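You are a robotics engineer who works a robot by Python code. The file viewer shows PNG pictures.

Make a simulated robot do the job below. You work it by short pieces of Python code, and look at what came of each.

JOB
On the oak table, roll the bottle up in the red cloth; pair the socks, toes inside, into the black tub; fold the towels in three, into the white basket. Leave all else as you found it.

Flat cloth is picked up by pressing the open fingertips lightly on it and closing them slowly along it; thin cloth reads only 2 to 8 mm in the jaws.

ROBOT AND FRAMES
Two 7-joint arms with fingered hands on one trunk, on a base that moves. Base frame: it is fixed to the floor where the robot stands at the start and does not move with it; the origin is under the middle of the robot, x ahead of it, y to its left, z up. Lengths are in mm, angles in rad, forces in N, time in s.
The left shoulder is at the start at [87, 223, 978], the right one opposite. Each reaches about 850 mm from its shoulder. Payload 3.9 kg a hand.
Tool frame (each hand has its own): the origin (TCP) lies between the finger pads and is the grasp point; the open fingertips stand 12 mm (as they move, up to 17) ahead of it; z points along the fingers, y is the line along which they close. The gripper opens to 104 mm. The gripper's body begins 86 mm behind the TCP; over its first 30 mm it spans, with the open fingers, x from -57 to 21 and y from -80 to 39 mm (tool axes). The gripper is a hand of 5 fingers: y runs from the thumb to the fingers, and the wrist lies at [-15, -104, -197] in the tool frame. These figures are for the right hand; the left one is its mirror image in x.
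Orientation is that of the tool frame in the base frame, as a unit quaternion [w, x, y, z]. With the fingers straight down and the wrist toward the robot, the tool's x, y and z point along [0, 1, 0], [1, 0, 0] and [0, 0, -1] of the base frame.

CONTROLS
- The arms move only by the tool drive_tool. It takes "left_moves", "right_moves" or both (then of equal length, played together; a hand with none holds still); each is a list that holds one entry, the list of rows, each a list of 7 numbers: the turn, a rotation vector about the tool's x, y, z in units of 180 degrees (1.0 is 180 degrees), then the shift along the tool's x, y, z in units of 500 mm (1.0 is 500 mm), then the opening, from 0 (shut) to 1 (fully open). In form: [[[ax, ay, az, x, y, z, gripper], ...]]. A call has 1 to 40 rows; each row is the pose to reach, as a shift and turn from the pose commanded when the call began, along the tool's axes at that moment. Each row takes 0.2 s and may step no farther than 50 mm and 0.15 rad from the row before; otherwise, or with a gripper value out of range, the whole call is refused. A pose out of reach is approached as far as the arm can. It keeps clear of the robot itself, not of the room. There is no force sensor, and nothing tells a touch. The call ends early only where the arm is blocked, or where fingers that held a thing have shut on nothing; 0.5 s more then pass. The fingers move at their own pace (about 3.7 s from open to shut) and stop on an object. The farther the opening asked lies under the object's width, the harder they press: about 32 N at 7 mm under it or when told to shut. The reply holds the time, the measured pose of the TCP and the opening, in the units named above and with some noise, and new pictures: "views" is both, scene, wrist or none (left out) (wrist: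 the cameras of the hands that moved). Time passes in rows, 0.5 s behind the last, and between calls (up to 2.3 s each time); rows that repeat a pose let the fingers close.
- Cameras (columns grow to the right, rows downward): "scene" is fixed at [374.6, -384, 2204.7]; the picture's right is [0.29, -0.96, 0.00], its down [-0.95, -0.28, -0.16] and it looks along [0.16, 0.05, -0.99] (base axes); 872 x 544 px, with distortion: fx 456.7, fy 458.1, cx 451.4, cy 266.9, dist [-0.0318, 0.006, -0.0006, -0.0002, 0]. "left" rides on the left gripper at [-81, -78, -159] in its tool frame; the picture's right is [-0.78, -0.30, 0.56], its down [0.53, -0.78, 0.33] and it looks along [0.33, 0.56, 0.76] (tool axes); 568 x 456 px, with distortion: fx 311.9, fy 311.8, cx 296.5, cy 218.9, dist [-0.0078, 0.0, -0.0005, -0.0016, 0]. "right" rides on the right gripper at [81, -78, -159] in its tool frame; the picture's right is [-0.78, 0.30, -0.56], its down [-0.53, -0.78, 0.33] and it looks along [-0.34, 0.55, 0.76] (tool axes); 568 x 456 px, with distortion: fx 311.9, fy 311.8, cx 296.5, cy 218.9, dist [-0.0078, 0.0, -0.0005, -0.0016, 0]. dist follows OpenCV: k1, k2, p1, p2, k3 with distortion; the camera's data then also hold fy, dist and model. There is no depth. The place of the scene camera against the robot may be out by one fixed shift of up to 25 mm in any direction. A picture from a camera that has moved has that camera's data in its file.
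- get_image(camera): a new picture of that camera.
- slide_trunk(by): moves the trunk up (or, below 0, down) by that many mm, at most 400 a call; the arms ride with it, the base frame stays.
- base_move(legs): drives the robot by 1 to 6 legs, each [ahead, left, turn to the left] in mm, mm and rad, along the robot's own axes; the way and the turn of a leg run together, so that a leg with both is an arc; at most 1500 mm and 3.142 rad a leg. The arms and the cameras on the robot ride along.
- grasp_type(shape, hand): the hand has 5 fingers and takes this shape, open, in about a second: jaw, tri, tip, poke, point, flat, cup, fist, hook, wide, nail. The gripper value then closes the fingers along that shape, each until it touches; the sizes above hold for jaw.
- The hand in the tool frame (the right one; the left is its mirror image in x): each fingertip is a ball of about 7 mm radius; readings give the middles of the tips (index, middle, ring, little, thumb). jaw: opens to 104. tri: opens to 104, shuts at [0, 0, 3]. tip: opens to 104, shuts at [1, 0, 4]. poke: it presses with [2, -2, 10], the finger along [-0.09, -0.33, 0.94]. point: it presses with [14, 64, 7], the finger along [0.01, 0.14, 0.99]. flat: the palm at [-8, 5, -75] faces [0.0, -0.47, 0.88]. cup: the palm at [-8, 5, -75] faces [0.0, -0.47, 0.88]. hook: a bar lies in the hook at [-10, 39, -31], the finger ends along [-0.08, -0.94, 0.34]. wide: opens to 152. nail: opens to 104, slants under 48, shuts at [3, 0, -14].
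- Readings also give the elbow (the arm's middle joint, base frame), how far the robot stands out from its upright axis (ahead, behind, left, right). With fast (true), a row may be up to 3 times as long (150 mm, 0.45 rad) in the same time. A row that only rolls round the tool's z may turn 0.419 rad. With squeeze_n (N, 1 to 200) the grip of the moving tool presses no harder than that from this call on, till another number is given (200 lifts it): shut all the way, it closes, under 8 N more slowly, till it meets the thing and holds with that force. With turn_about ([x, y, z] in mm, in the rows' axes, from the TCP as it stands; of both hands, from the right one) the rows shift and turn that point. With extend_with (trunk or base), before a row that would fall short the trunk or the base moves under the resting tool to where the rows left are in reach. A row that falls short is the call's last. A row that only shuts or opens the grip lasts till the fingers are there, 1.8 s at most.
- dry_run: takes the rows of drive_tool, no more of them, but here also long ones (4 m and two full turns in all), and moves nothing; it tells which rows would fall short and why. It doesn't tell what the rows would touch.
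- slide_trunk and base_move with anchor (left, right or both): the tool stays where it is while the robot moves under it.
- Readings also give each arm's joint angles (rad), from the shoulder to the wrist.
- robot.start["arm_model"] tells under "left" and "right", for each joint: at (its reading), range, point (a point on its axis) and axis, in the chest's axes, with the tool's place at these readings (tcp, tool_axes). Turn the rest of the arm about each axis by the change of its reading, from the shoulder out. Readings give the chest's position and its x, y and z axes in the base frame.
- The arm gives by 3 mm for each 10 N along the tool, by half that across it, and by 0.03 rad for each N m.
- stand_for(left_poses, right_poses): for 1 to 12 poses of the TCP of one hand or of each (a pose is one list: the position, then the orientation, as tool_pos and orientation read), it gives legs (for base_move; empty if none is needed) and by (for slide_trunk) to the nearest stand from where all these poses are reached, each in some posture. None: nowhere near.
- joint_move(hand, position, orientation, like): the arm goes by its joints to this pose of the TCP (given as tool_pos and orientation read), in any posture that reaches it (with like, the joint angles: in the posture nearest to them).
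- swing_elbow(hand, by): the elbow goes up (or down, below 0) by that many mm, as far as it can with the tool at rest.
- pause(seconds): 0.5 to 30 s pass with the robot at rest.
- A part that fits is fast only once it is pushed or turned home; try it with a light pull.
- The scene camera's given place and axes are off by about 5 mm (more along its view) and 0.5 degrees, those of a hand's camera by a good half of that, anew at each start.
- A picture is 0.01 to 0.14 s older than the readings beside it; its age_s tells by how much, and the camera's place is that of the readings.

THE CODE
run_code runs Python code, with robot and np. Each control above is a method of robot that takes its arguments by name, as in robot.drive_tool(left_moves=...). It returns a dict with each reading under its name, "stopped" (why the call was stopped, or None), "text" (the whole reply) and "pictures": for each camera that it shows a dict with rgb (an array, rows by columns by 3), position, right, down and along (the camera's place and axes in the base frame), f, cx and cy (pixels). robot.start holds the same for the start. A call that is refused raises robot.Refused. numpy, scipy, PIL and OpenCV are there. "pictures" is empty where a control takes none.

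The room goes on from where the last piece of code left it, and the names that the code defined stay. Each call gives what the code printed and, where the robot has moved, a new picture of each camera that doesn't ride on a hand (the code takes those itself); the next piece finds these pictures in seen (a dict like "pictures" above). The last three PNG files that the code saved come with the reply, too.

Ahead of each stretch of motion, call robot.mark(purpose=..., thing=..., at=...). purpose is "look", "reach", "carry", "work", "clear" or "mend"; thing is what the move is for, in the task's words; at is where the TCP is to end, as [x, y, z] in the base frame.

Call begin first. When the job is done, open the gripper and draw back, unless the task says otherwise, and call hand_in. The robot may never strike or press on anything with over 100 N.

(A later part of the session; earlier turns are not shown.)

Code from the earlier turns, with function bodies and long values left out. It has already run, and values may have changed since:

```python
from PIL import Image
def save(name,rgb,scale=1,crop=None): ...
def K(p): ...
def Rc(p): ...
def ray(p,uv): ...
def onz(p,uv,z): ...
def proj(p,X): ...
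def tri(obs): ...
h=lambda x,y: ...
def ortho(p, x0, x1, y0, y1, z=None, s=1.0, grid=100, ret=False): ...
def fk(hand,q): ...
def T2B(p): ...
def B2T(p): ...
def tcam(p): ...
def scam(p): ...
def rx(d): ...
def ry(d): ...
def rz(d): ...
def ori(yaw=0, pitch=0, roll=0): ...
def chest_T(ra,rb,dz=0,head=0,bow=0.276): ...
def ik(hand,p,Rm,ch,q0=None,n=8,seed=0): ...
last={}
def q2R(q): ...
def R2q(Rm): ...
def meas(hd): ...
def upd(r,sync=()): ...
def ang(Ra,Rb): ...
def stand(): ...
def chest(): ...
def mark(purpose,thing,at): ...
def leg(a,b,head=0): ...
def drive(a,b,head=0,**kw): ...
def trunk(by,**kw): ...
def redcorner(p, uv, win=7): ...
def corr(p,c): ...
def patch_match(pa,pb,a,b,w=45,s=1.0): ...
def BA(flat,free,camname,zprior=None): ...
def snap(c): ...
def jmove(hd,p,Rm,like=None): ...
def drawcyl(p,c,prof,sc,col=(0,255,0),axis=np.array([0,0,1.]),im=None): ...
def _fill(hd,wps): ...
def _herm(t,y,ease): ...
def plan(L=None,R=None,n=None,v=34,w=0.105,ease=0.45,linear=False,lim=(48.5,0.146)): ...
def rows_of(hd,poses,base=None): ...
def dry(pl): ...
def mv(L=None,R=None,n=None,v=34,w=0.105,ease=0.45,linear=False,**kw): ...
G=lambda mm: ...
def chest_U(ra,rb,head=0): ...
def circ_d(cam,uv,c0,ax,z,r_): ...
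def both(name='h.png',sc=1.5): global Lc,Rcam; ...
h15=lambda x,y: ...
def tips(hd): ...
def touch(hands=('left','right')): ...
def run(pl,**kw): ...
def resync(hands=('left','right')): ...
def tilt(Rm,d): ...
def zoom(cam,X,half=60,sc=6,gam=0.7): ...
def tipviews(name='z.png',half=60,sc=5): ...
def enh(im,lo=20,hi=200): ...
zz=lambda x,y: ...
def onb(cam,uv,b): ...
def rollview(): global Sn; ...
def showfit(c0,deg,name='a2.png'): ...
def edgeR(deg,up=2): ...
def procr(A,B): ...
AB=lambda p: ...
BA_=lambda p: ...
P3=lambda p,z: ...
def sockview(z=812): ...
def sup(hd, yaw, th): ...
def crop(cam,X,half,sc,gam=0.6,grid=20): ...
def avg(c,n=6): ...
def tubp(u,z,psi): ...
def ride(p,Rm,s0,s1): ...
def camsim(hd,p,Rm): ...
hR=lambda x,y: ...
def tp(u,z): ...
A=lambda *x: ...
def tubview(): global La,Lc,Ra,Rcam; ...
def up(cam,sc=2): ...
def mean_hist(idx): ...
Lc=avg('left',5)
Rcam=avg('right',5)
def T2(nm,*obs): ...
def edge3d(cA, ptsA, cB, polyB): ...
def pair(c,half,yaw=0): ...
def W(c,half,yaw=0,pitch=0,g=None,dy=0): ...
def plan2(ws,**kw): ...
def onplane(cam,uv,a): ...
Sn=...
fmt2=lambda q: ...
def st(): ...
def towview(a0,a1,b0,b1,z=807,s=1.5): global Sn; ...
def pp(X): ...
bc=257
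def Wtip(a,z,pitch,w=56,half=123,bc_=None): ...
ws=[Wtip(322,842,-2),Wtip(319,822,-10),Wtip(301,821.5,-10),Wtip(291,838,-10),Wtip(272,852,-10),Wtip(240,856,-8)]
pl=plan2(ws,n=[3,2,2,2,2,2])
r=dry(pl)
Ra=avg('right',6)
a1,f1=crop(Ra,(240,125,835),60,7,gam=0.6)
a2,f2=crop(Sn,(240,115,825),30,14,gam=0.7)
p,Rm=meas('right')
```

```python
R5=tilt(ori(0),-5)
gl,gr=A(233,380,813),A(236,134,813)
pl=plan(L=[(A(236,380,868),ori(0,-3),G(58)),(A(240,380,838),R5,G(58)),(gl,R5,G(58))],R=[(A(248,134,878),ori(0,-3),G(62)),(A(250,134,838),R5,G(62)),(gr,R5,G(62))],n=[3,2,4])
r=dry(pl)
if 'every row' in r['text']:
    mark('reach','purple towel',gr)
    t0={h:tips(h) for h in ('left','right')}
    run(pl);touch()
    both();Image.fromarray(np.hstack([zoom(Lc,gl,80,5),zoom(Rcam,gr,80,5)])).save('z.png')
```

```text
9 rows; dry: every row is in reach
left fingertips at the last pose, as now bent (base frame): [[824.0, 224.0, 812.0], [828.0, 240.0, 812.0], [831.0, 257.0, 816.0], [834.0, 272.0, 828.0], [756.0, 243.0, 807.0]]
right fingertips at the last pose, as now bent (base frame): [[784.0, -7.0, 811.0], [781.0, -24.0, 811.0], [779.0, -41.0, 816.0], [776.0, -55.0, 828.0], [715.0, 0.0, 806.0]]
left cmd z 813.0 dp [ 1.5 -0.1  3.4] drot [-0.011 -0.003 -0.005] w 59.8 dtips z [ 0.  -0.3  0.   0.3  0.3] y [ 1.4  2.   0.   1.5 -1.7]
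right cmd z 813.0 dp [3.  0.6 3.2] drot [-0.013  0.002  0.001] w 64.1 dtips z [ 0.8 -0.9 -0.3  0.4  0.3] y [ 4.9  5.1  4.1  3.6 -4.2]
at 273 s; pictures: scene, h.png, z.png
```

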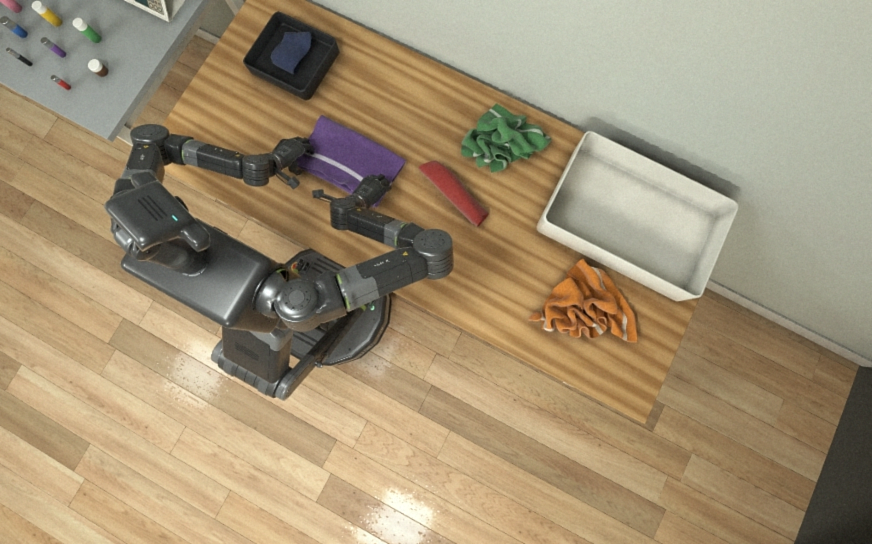

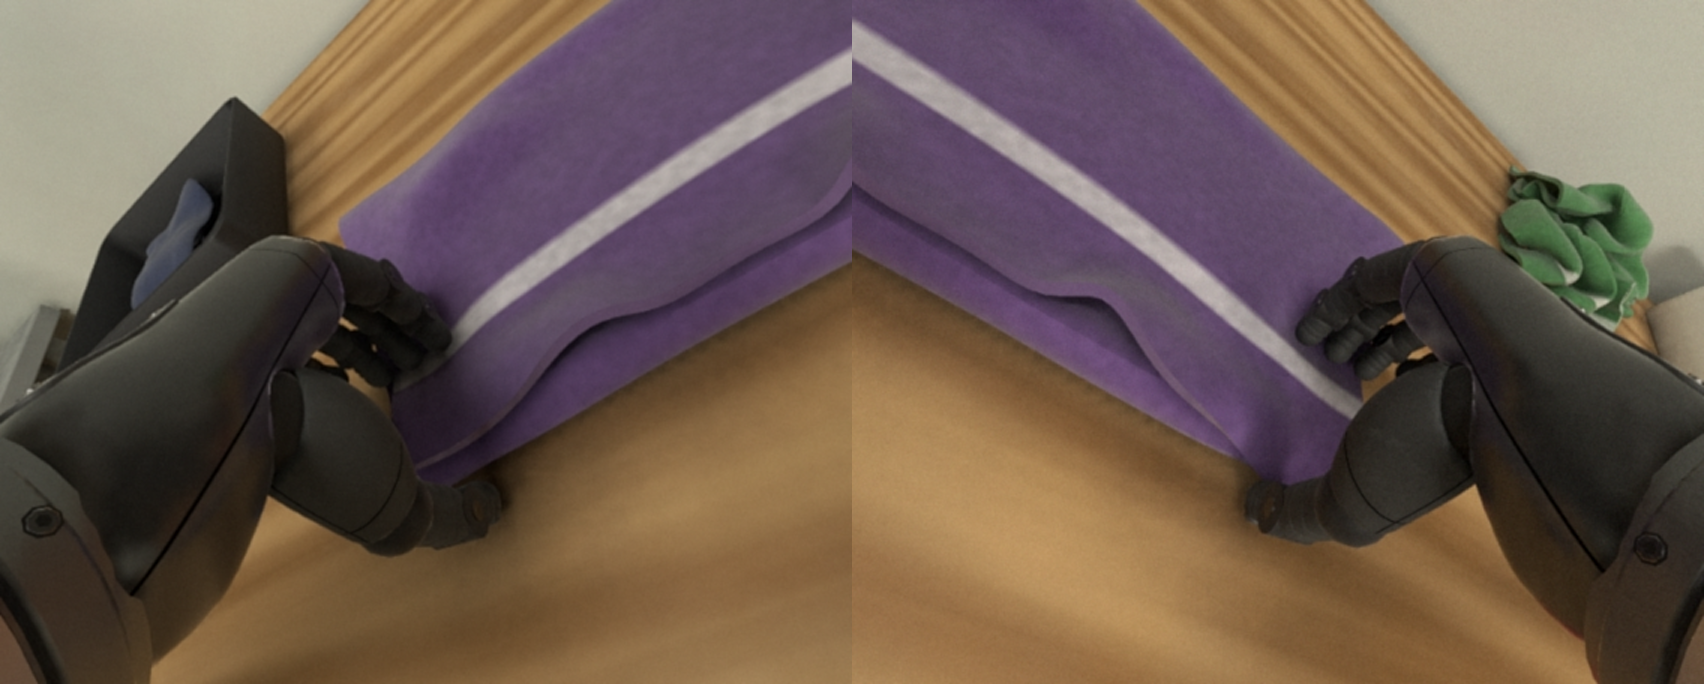

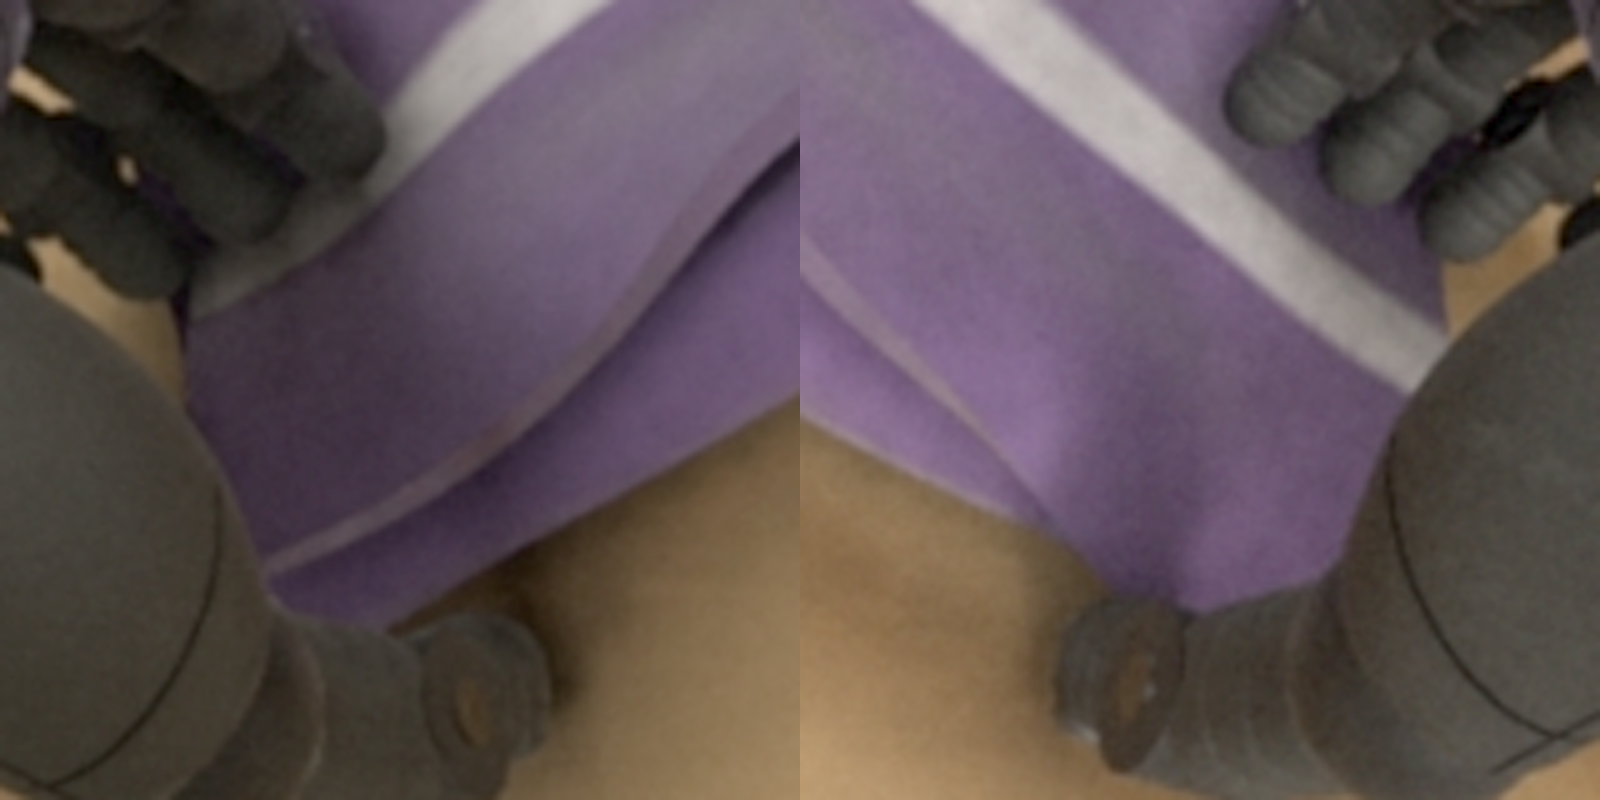

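```python
mark('work','purple towel',gr)
mv(L=[(gl+[0,0,1],None,G(4)),(None,None,0)],R=[(gr+[0,0,1],None,G(4)),(None,None,0)],n=[14,1],linear=True)
print(last['left_gripper_width'],last['right_gripper_width']);touch()
both();Image.fromarray(np.hstack([zoom(Lc,gl,80,5),zoom(Rcam,gr,80,5)])).save('z.png')
Sn=avg('scene');a,fS=crop(Sn,(540,-620,860),115,4.4,gam=1);Image.fromarray(a).save('s.png')
```

```text
13.8 15.3
left cmd z 814.0 dp [ 1.2 -0.3  4.7] drot [-0.013 -0.005 -0.003] w 13.8 dtips z [-0.1  0.4  1.1  0.  -3.3] y [-18.4 -19.5 -22.1 -23.7  31.1]
right cmd z 814.0 dp [2.2 1.  3.7] drot [-0.015  0.004 -0.001] w 15.3 dtips z [ 0.  -1.7  0.7 -0.5 -2.8] y [-16.9 -18.1 -21.3 -23.3  31.3]
at 279 s; pictures: scene, h.png, z.png, s.png
```

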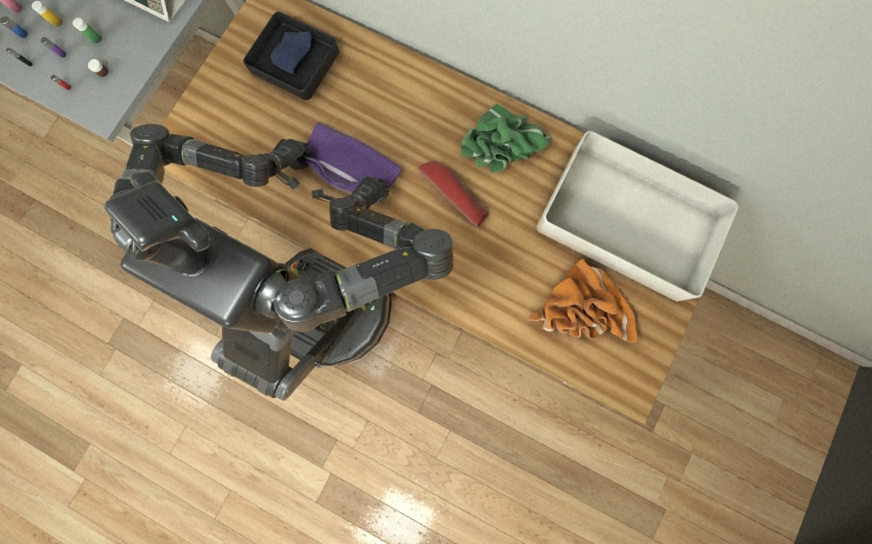

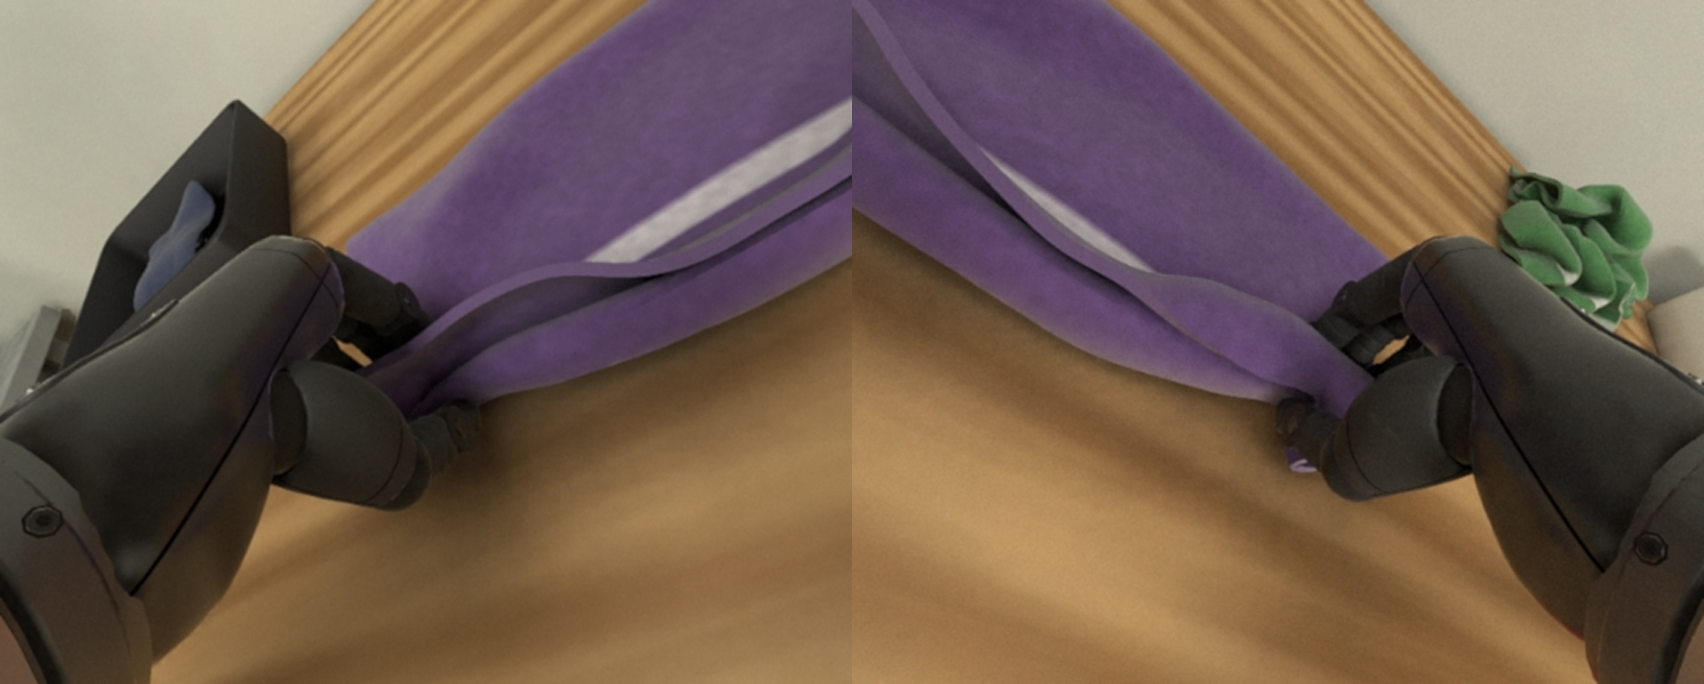

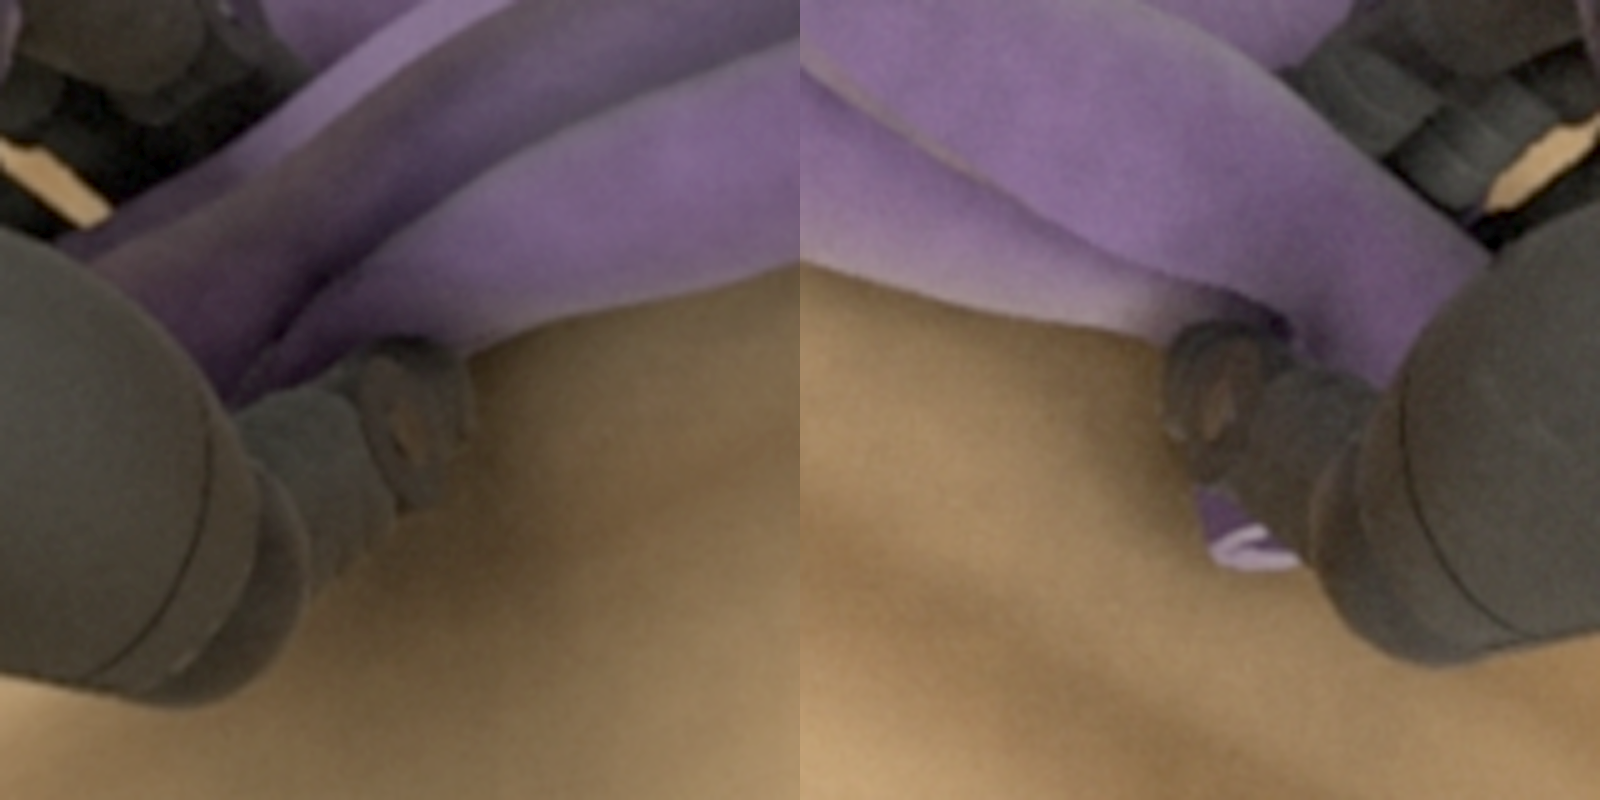

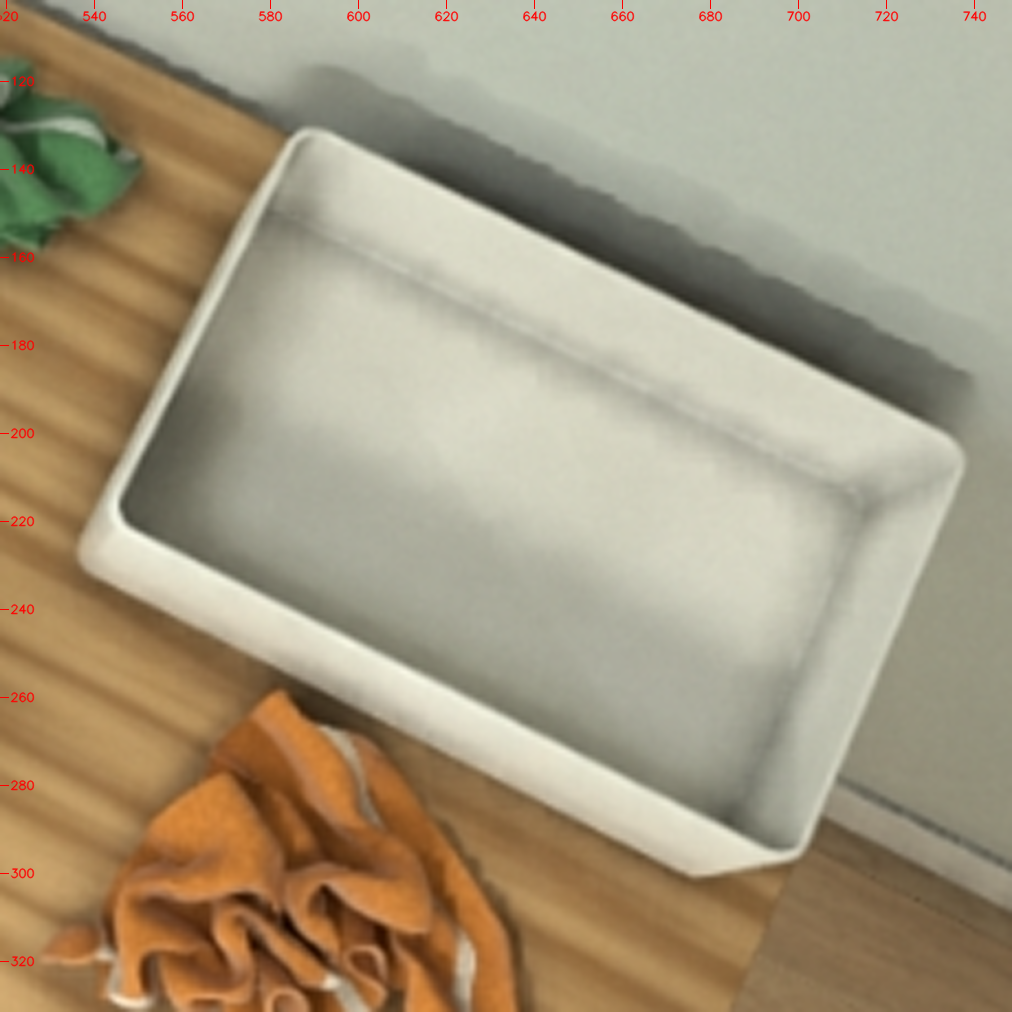

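```python
ws=[W((262,bc,875),124,0,0,0),W((345,bc,1000),124,0,8,0),W((470,bc,1150),124,0,16,0)]
pl=plan2(ws,v=[20,30,34])
r=dry(pl)
if 'every row' in r['text']:
    mark('carry','purple towel',ws[-1][1][0]);run(pl)
    print(last['left_gripper_width'],last['right_gripper_width'])
    both();Sn=avg('scene')
    green_views=[Lc,Rcam]
```

```text
15 rows; dry: every row is in reach
left fingertips at the last pose, as now bent (base frame): [[1038.0, 180.0, 1150.0], [1040.0, 202.0, 1151.0], [1038.0, 218.0, 1151.0], [1039.0, 234.0, 1164.0], [1019.0, 185.0, 1149.0]]
right fingertips at the last pose, as now bent (base frame): [[997.0, -49.0, 1151.0], [992.0, -66.0, 1152.0], [985.0, -81.0, 1152.0], [979.0, -94.0, 1165.0], [974.0, -48.0, 1149.0]]
7.3 9.7
at 285 s; pictures: scene, h.png
```

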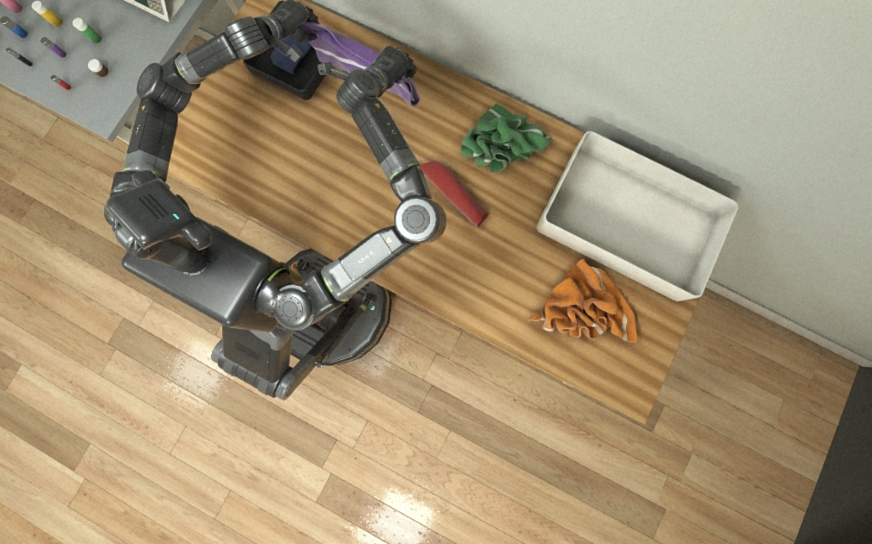

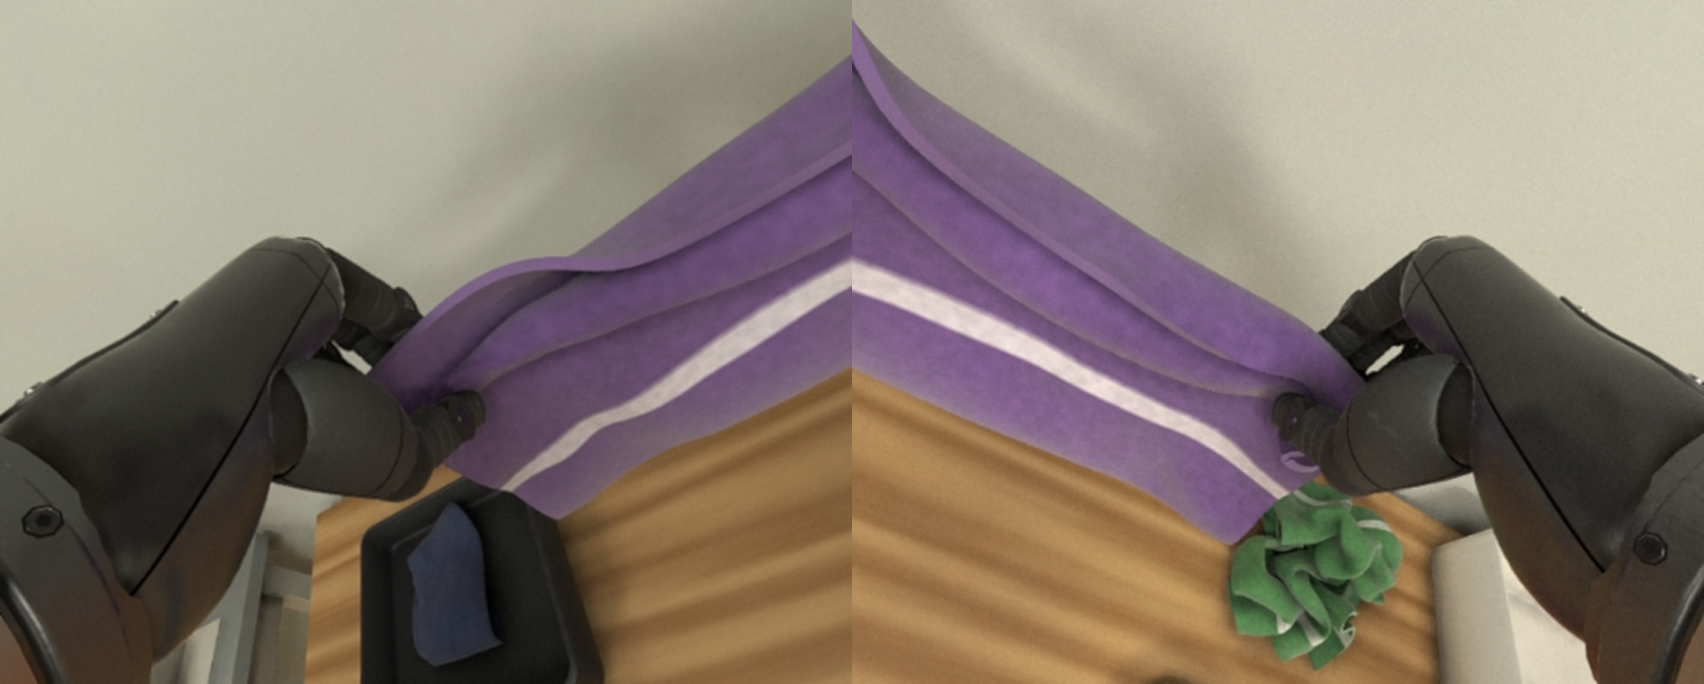

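```python
mark('carry','purple towel',(485,-746,1150))
drive(-142,-622,0);print(stand());st()
both();Sn=avg('scene')
Image.fromarray(np.hstack([ortho(x,330,770,-930,-320,z=930,s=1.0,grid=50) for x in (Lc,Rcam,Sn)])).save('o.png')
```

```text
(np.float64(-139.91320394697382), np.float64(-638.5530669476628), 0.0030000000000000027)
left p [ 486.5 -511.  1149. ] dp [0. 0. 0.] dR 0.000 w 7.3 q [ 1.5   0.48 -1.02  1.57  0.71 -1.5   0.86] elb [ 176.8 -277.4 1169. ]
right p [ 486.2 -758.8 1149.4] dp [0. 0. 0.] dR 0.000 w 9.7 q [ 1.91  0.57 -1.63  1.58  1.02 -1.2   1.13] elb [  154.3 -1020.7  1275. ]
t 290.2 stand [-139.9 -638.6    0. ]
at 292 s; pictures: scene, h.png, o.png
```

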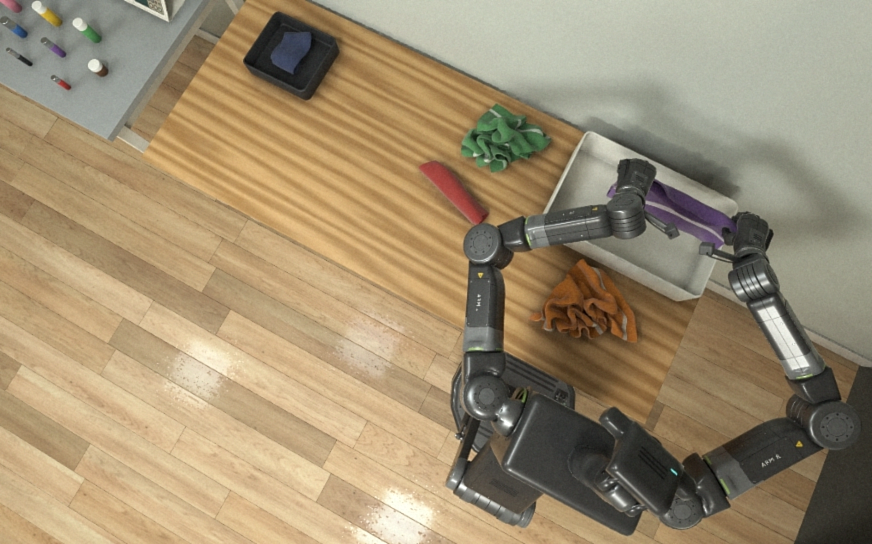

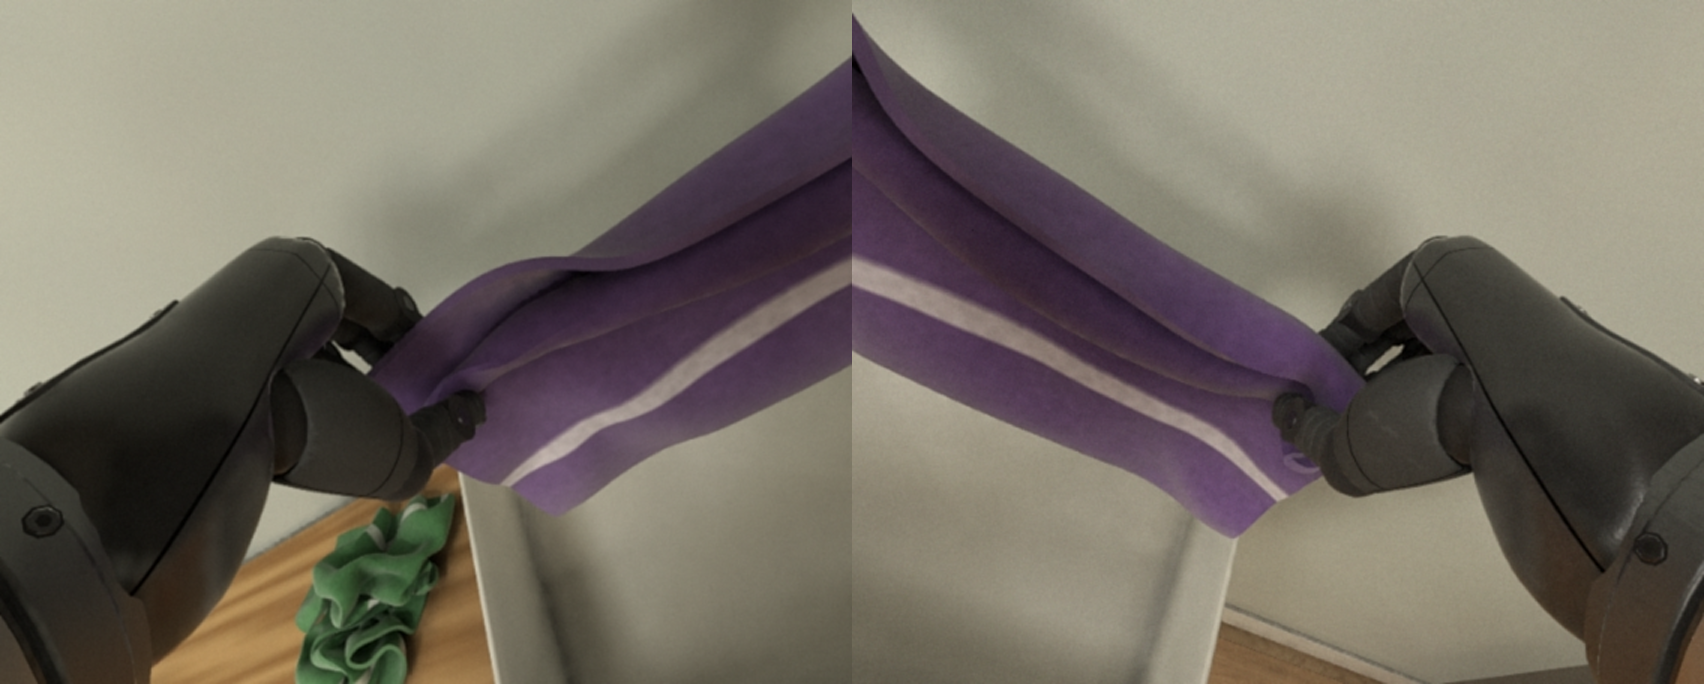

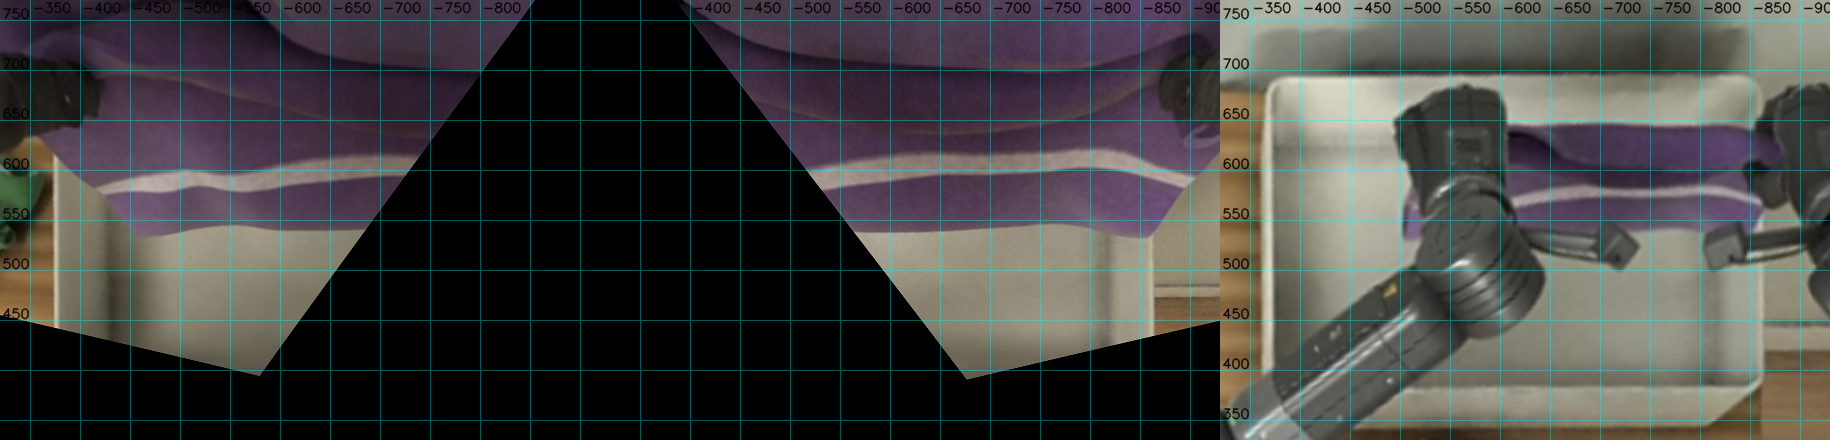

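```python
bc=-607
ws=[W((605,bc-8,1095),124,0,24,0),W((655,bc,995),124,0,30,0),W((640,bc,952),124,0,28,0),W((572,bc,892),124,0,18,0),W((505,bc,834),124,0,10,0)]
pl=plan2(ws,v=[30,26,20,22,20])
r=dry(pl)
if 'every row' in r['text']:
    mark('carry','purple towel',ws[-1][1][0]);run(pl)
    st()
    towview(370,720,-880,-360,z=815,s=1.15)
```

```text
22 rows; dry: every row is in reach
left fingertips at the last pose, as now bent (base frame): [[913.0, -672.0, 833.0], [912.0, -655.0, 833.0], [910.0, -637.0, 835.0], [910.0, -622.0, 848.0], [892.0, -671.0, 834.0]]
right fingertips at the last pose, as now bent (base frame): [[868.0, -909.0, 834.0], [863.0, -920.0, 833.0], [855.0, -934.0, 835.0], [852.0, -949.0, 848.0], [850.0, -902.0, 834.0]]
left p [ 504.7 -483.7  834.3] dp [-0.3 -0.7  0.3] dR 0.005 w 6.0 q [ 1.01  0.48 -1.16  1.33  0.41 -0.98  0.94] elb [ 131.1 -278.  1029. ]
right p [ 505.4 -731.1  834.9] dp [ 0.4 -0.1  0.9] dR 0.005 w 8.7 q [ 1.38  0.39 -1.78  1.28  0.58 -0.88  1.39] elb [ 182.5 -965.5 1116. ]
t 298.3 stand [-139.9 -638.7    0. ]
at 298 s; pictures: scene, h.png, o.png
```

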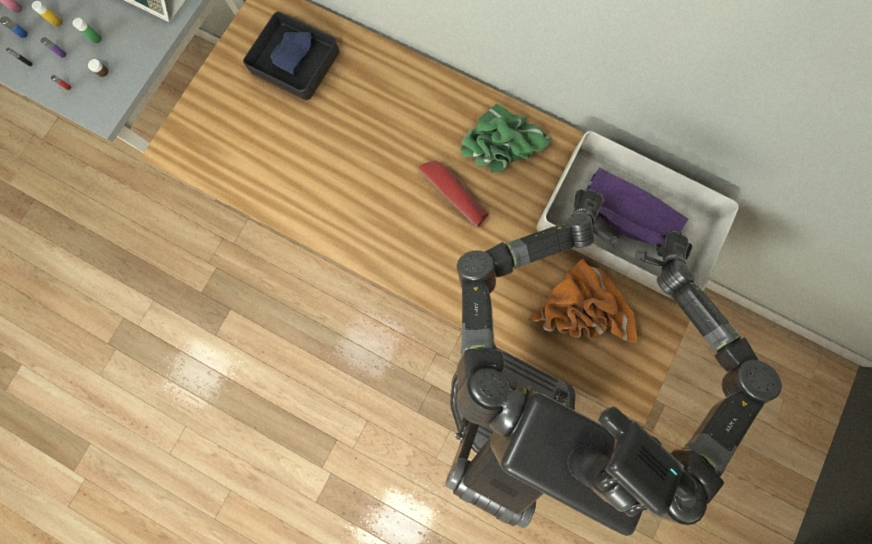

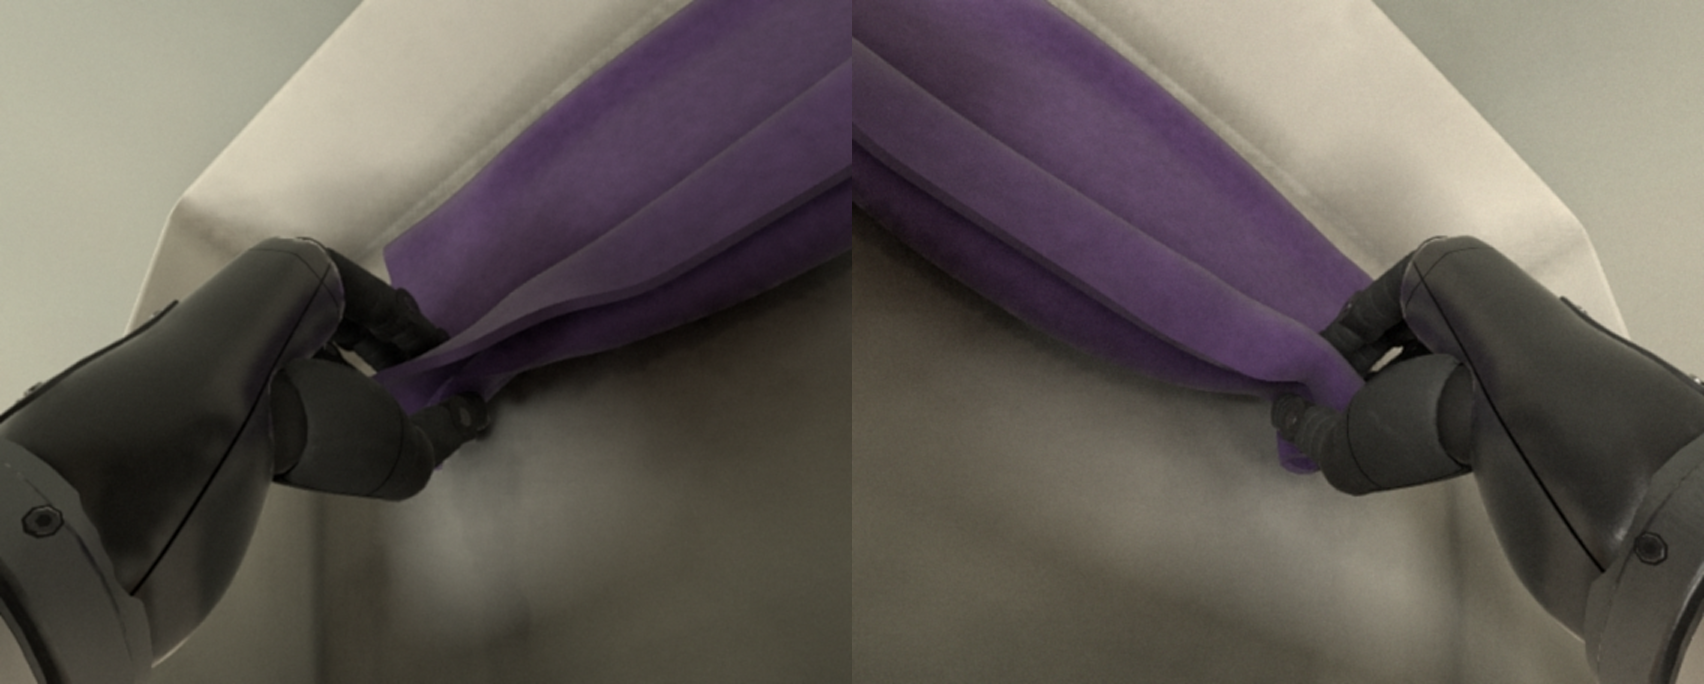

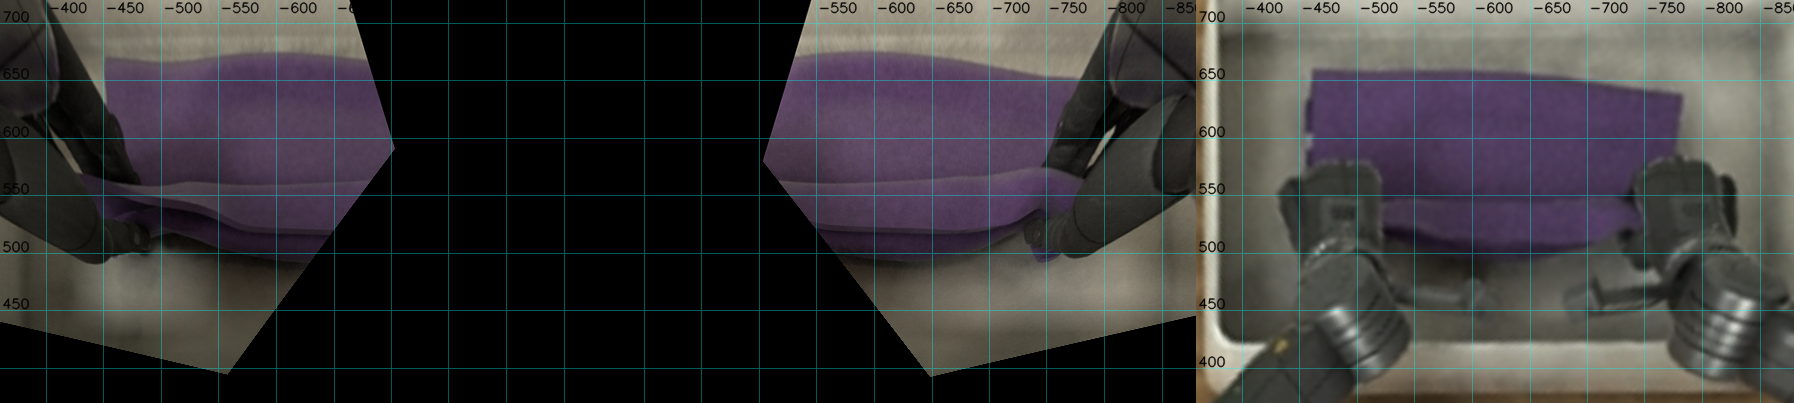

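```python
ws=[W((498,bc,826),124,0,10,0),W((498,bc,832),124,0,4,G(44)),W((503,bc,885),124,0,0,G(54))]
pl=plan2(ws,n=[2,6,3])
r=dry(pl)
if 'every row' in r['text']:
    run({h:x[:2] for h,x in pl.items()})
    mark('clear','purple towel',ws[-1][1][0]);run({h:x[2:] for h,x in pl.items()})
    st()
    towview(370,720,-880,-360,z=815,s=1.15)
```

```text
11 rows; dry: every row is in reach
left fingertips at the last pose, as now bent (base frame): [[909.0, -672.0, 881.0], [908.0, -654.0, 882.0], [908.0, -637.0, 885.0], [911.0, -622.0, 898.0], [890.0, -671.0, 885.0]]
right fingertips at the last pose, as now bent (base frame): [[865.0, -909.0, 882.0], [860.0, -920.0, 882.0], [853.0, -934.0, 885.0], [851.0, -949.0, 898.0], [847.0, -901.0, 886.0]]
left p [ 503.  -484.1  885.5] dp [ 0.  -1.1  0.5] dR 0.002 w 52.9 q [ 1.14  0.45 -1.11  1.28  0.67 -1.18  0.77] elb [ 154.3 -287.8 1063. ]
right p [ 503.4 -730.9  885.8] dp [0.4 0.1 0.8] dR 0.003 w 52.4 q [ 1.5   0.37 -1.74  1.23  0.96 -0.98  1.11] elb [ 191.4 -958.7 1153. ]
t 301.7 stand [-139.9 -638.7    0. ]
at 302 s; pictures: scene, h.png, o.png
```

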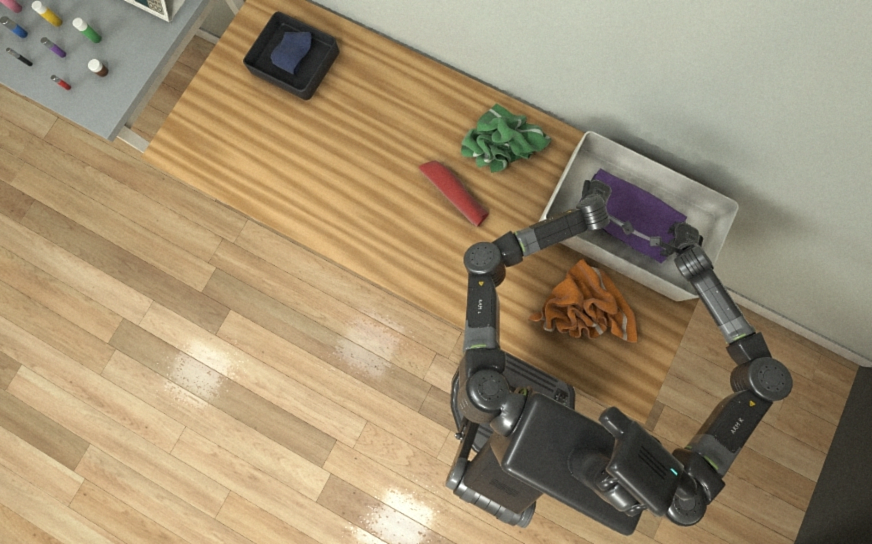

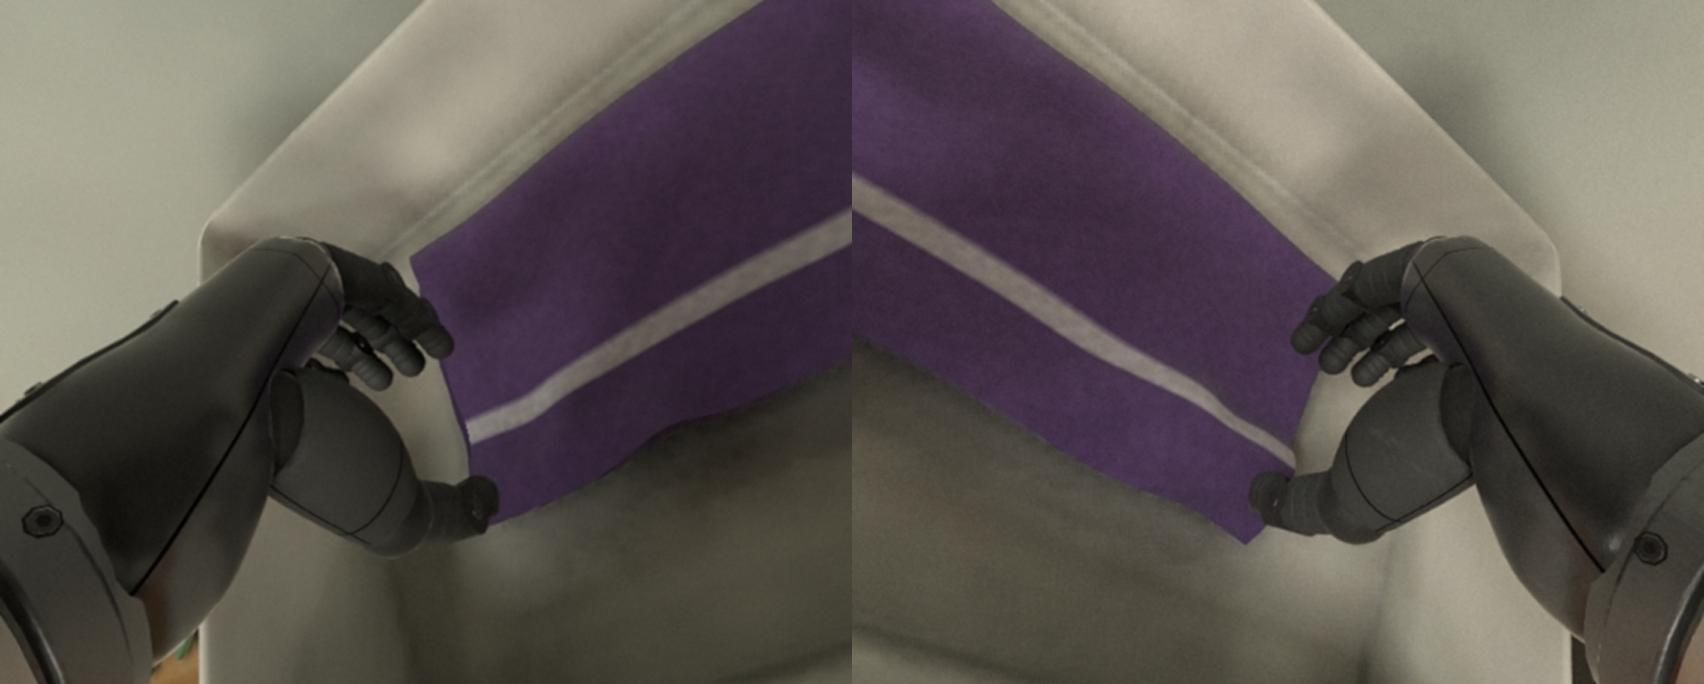

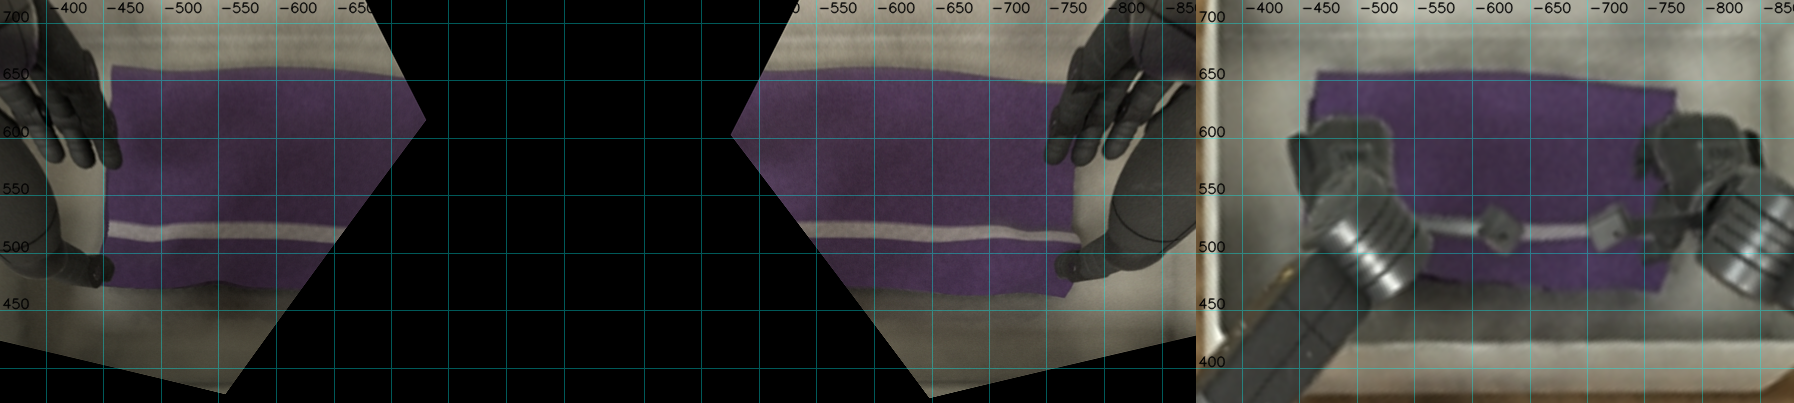

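```python
pl=plan(L=[(A(485,-486,965),ori(-5),G(48)),(A(400,-500,985),ori(-25),G(44))],R=[(A(475,-745,965),ori(-5),G(48)),(A(300,-790,960),ori(-25),G(44))],v=[26,32])
r=dry(pl)
if 'every row' in r['text']:
    mark('reach','orange towel',(190,-790,960));run(pl)
    drive(-255,-640,0)
    st()
    Sn=avg('scene');Lc=avg('left',5);Rcam=avg('right',5)
    Image.fromarray(np.hstack([up(Lc,1.6),up(Rcam,1.6)])).save('h.png')
    a,fS=crop(Sn,(240,-640,820),62,8,gam=0.8);Image.fromarray(a).save('s.png')
```

```text
10 rows; dry: every row is in reach
left fingertips at the last pose, as now bent (base frame): [[813.0, -684.0, 981.0], [824.0, -671.0, 981.0], [835.0, -658.0, 985.0], [845.0, -647.0, 997.0], [762.0, -640.0, 982.0]]
right fingertips at the last pose, as now bent (base frame): [[669.0, -941.0, 956.0], [659.0, -955.0, 956.0], [650.0, -968.0, 960.0], [643.0, -983.0, 972.0], [610.0, -906.0, 957.0]]
left p [ 282.4 -502.7  984.5] dp [0. 0. 0.] dR 0.000 w 44.5 q [ 1.2   0.68 -1.04  1.76  1.   -1.32  0.5 ] elb [   7.3 -221.1 1095. ]
right p [ 183.4 -792.8  960.4] dp [0. 0. 0.] dR 0.000 w 43.0 q [ 1.66  0.7  -1.74  2.15  0.92 -1.65  1.9 ] elb [   25.9 -1057.3  1200. ]
t 306.2 stand [-258.9 -640.6    0. ]
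at 306 s; pictures: scene, h.png, s.png
```

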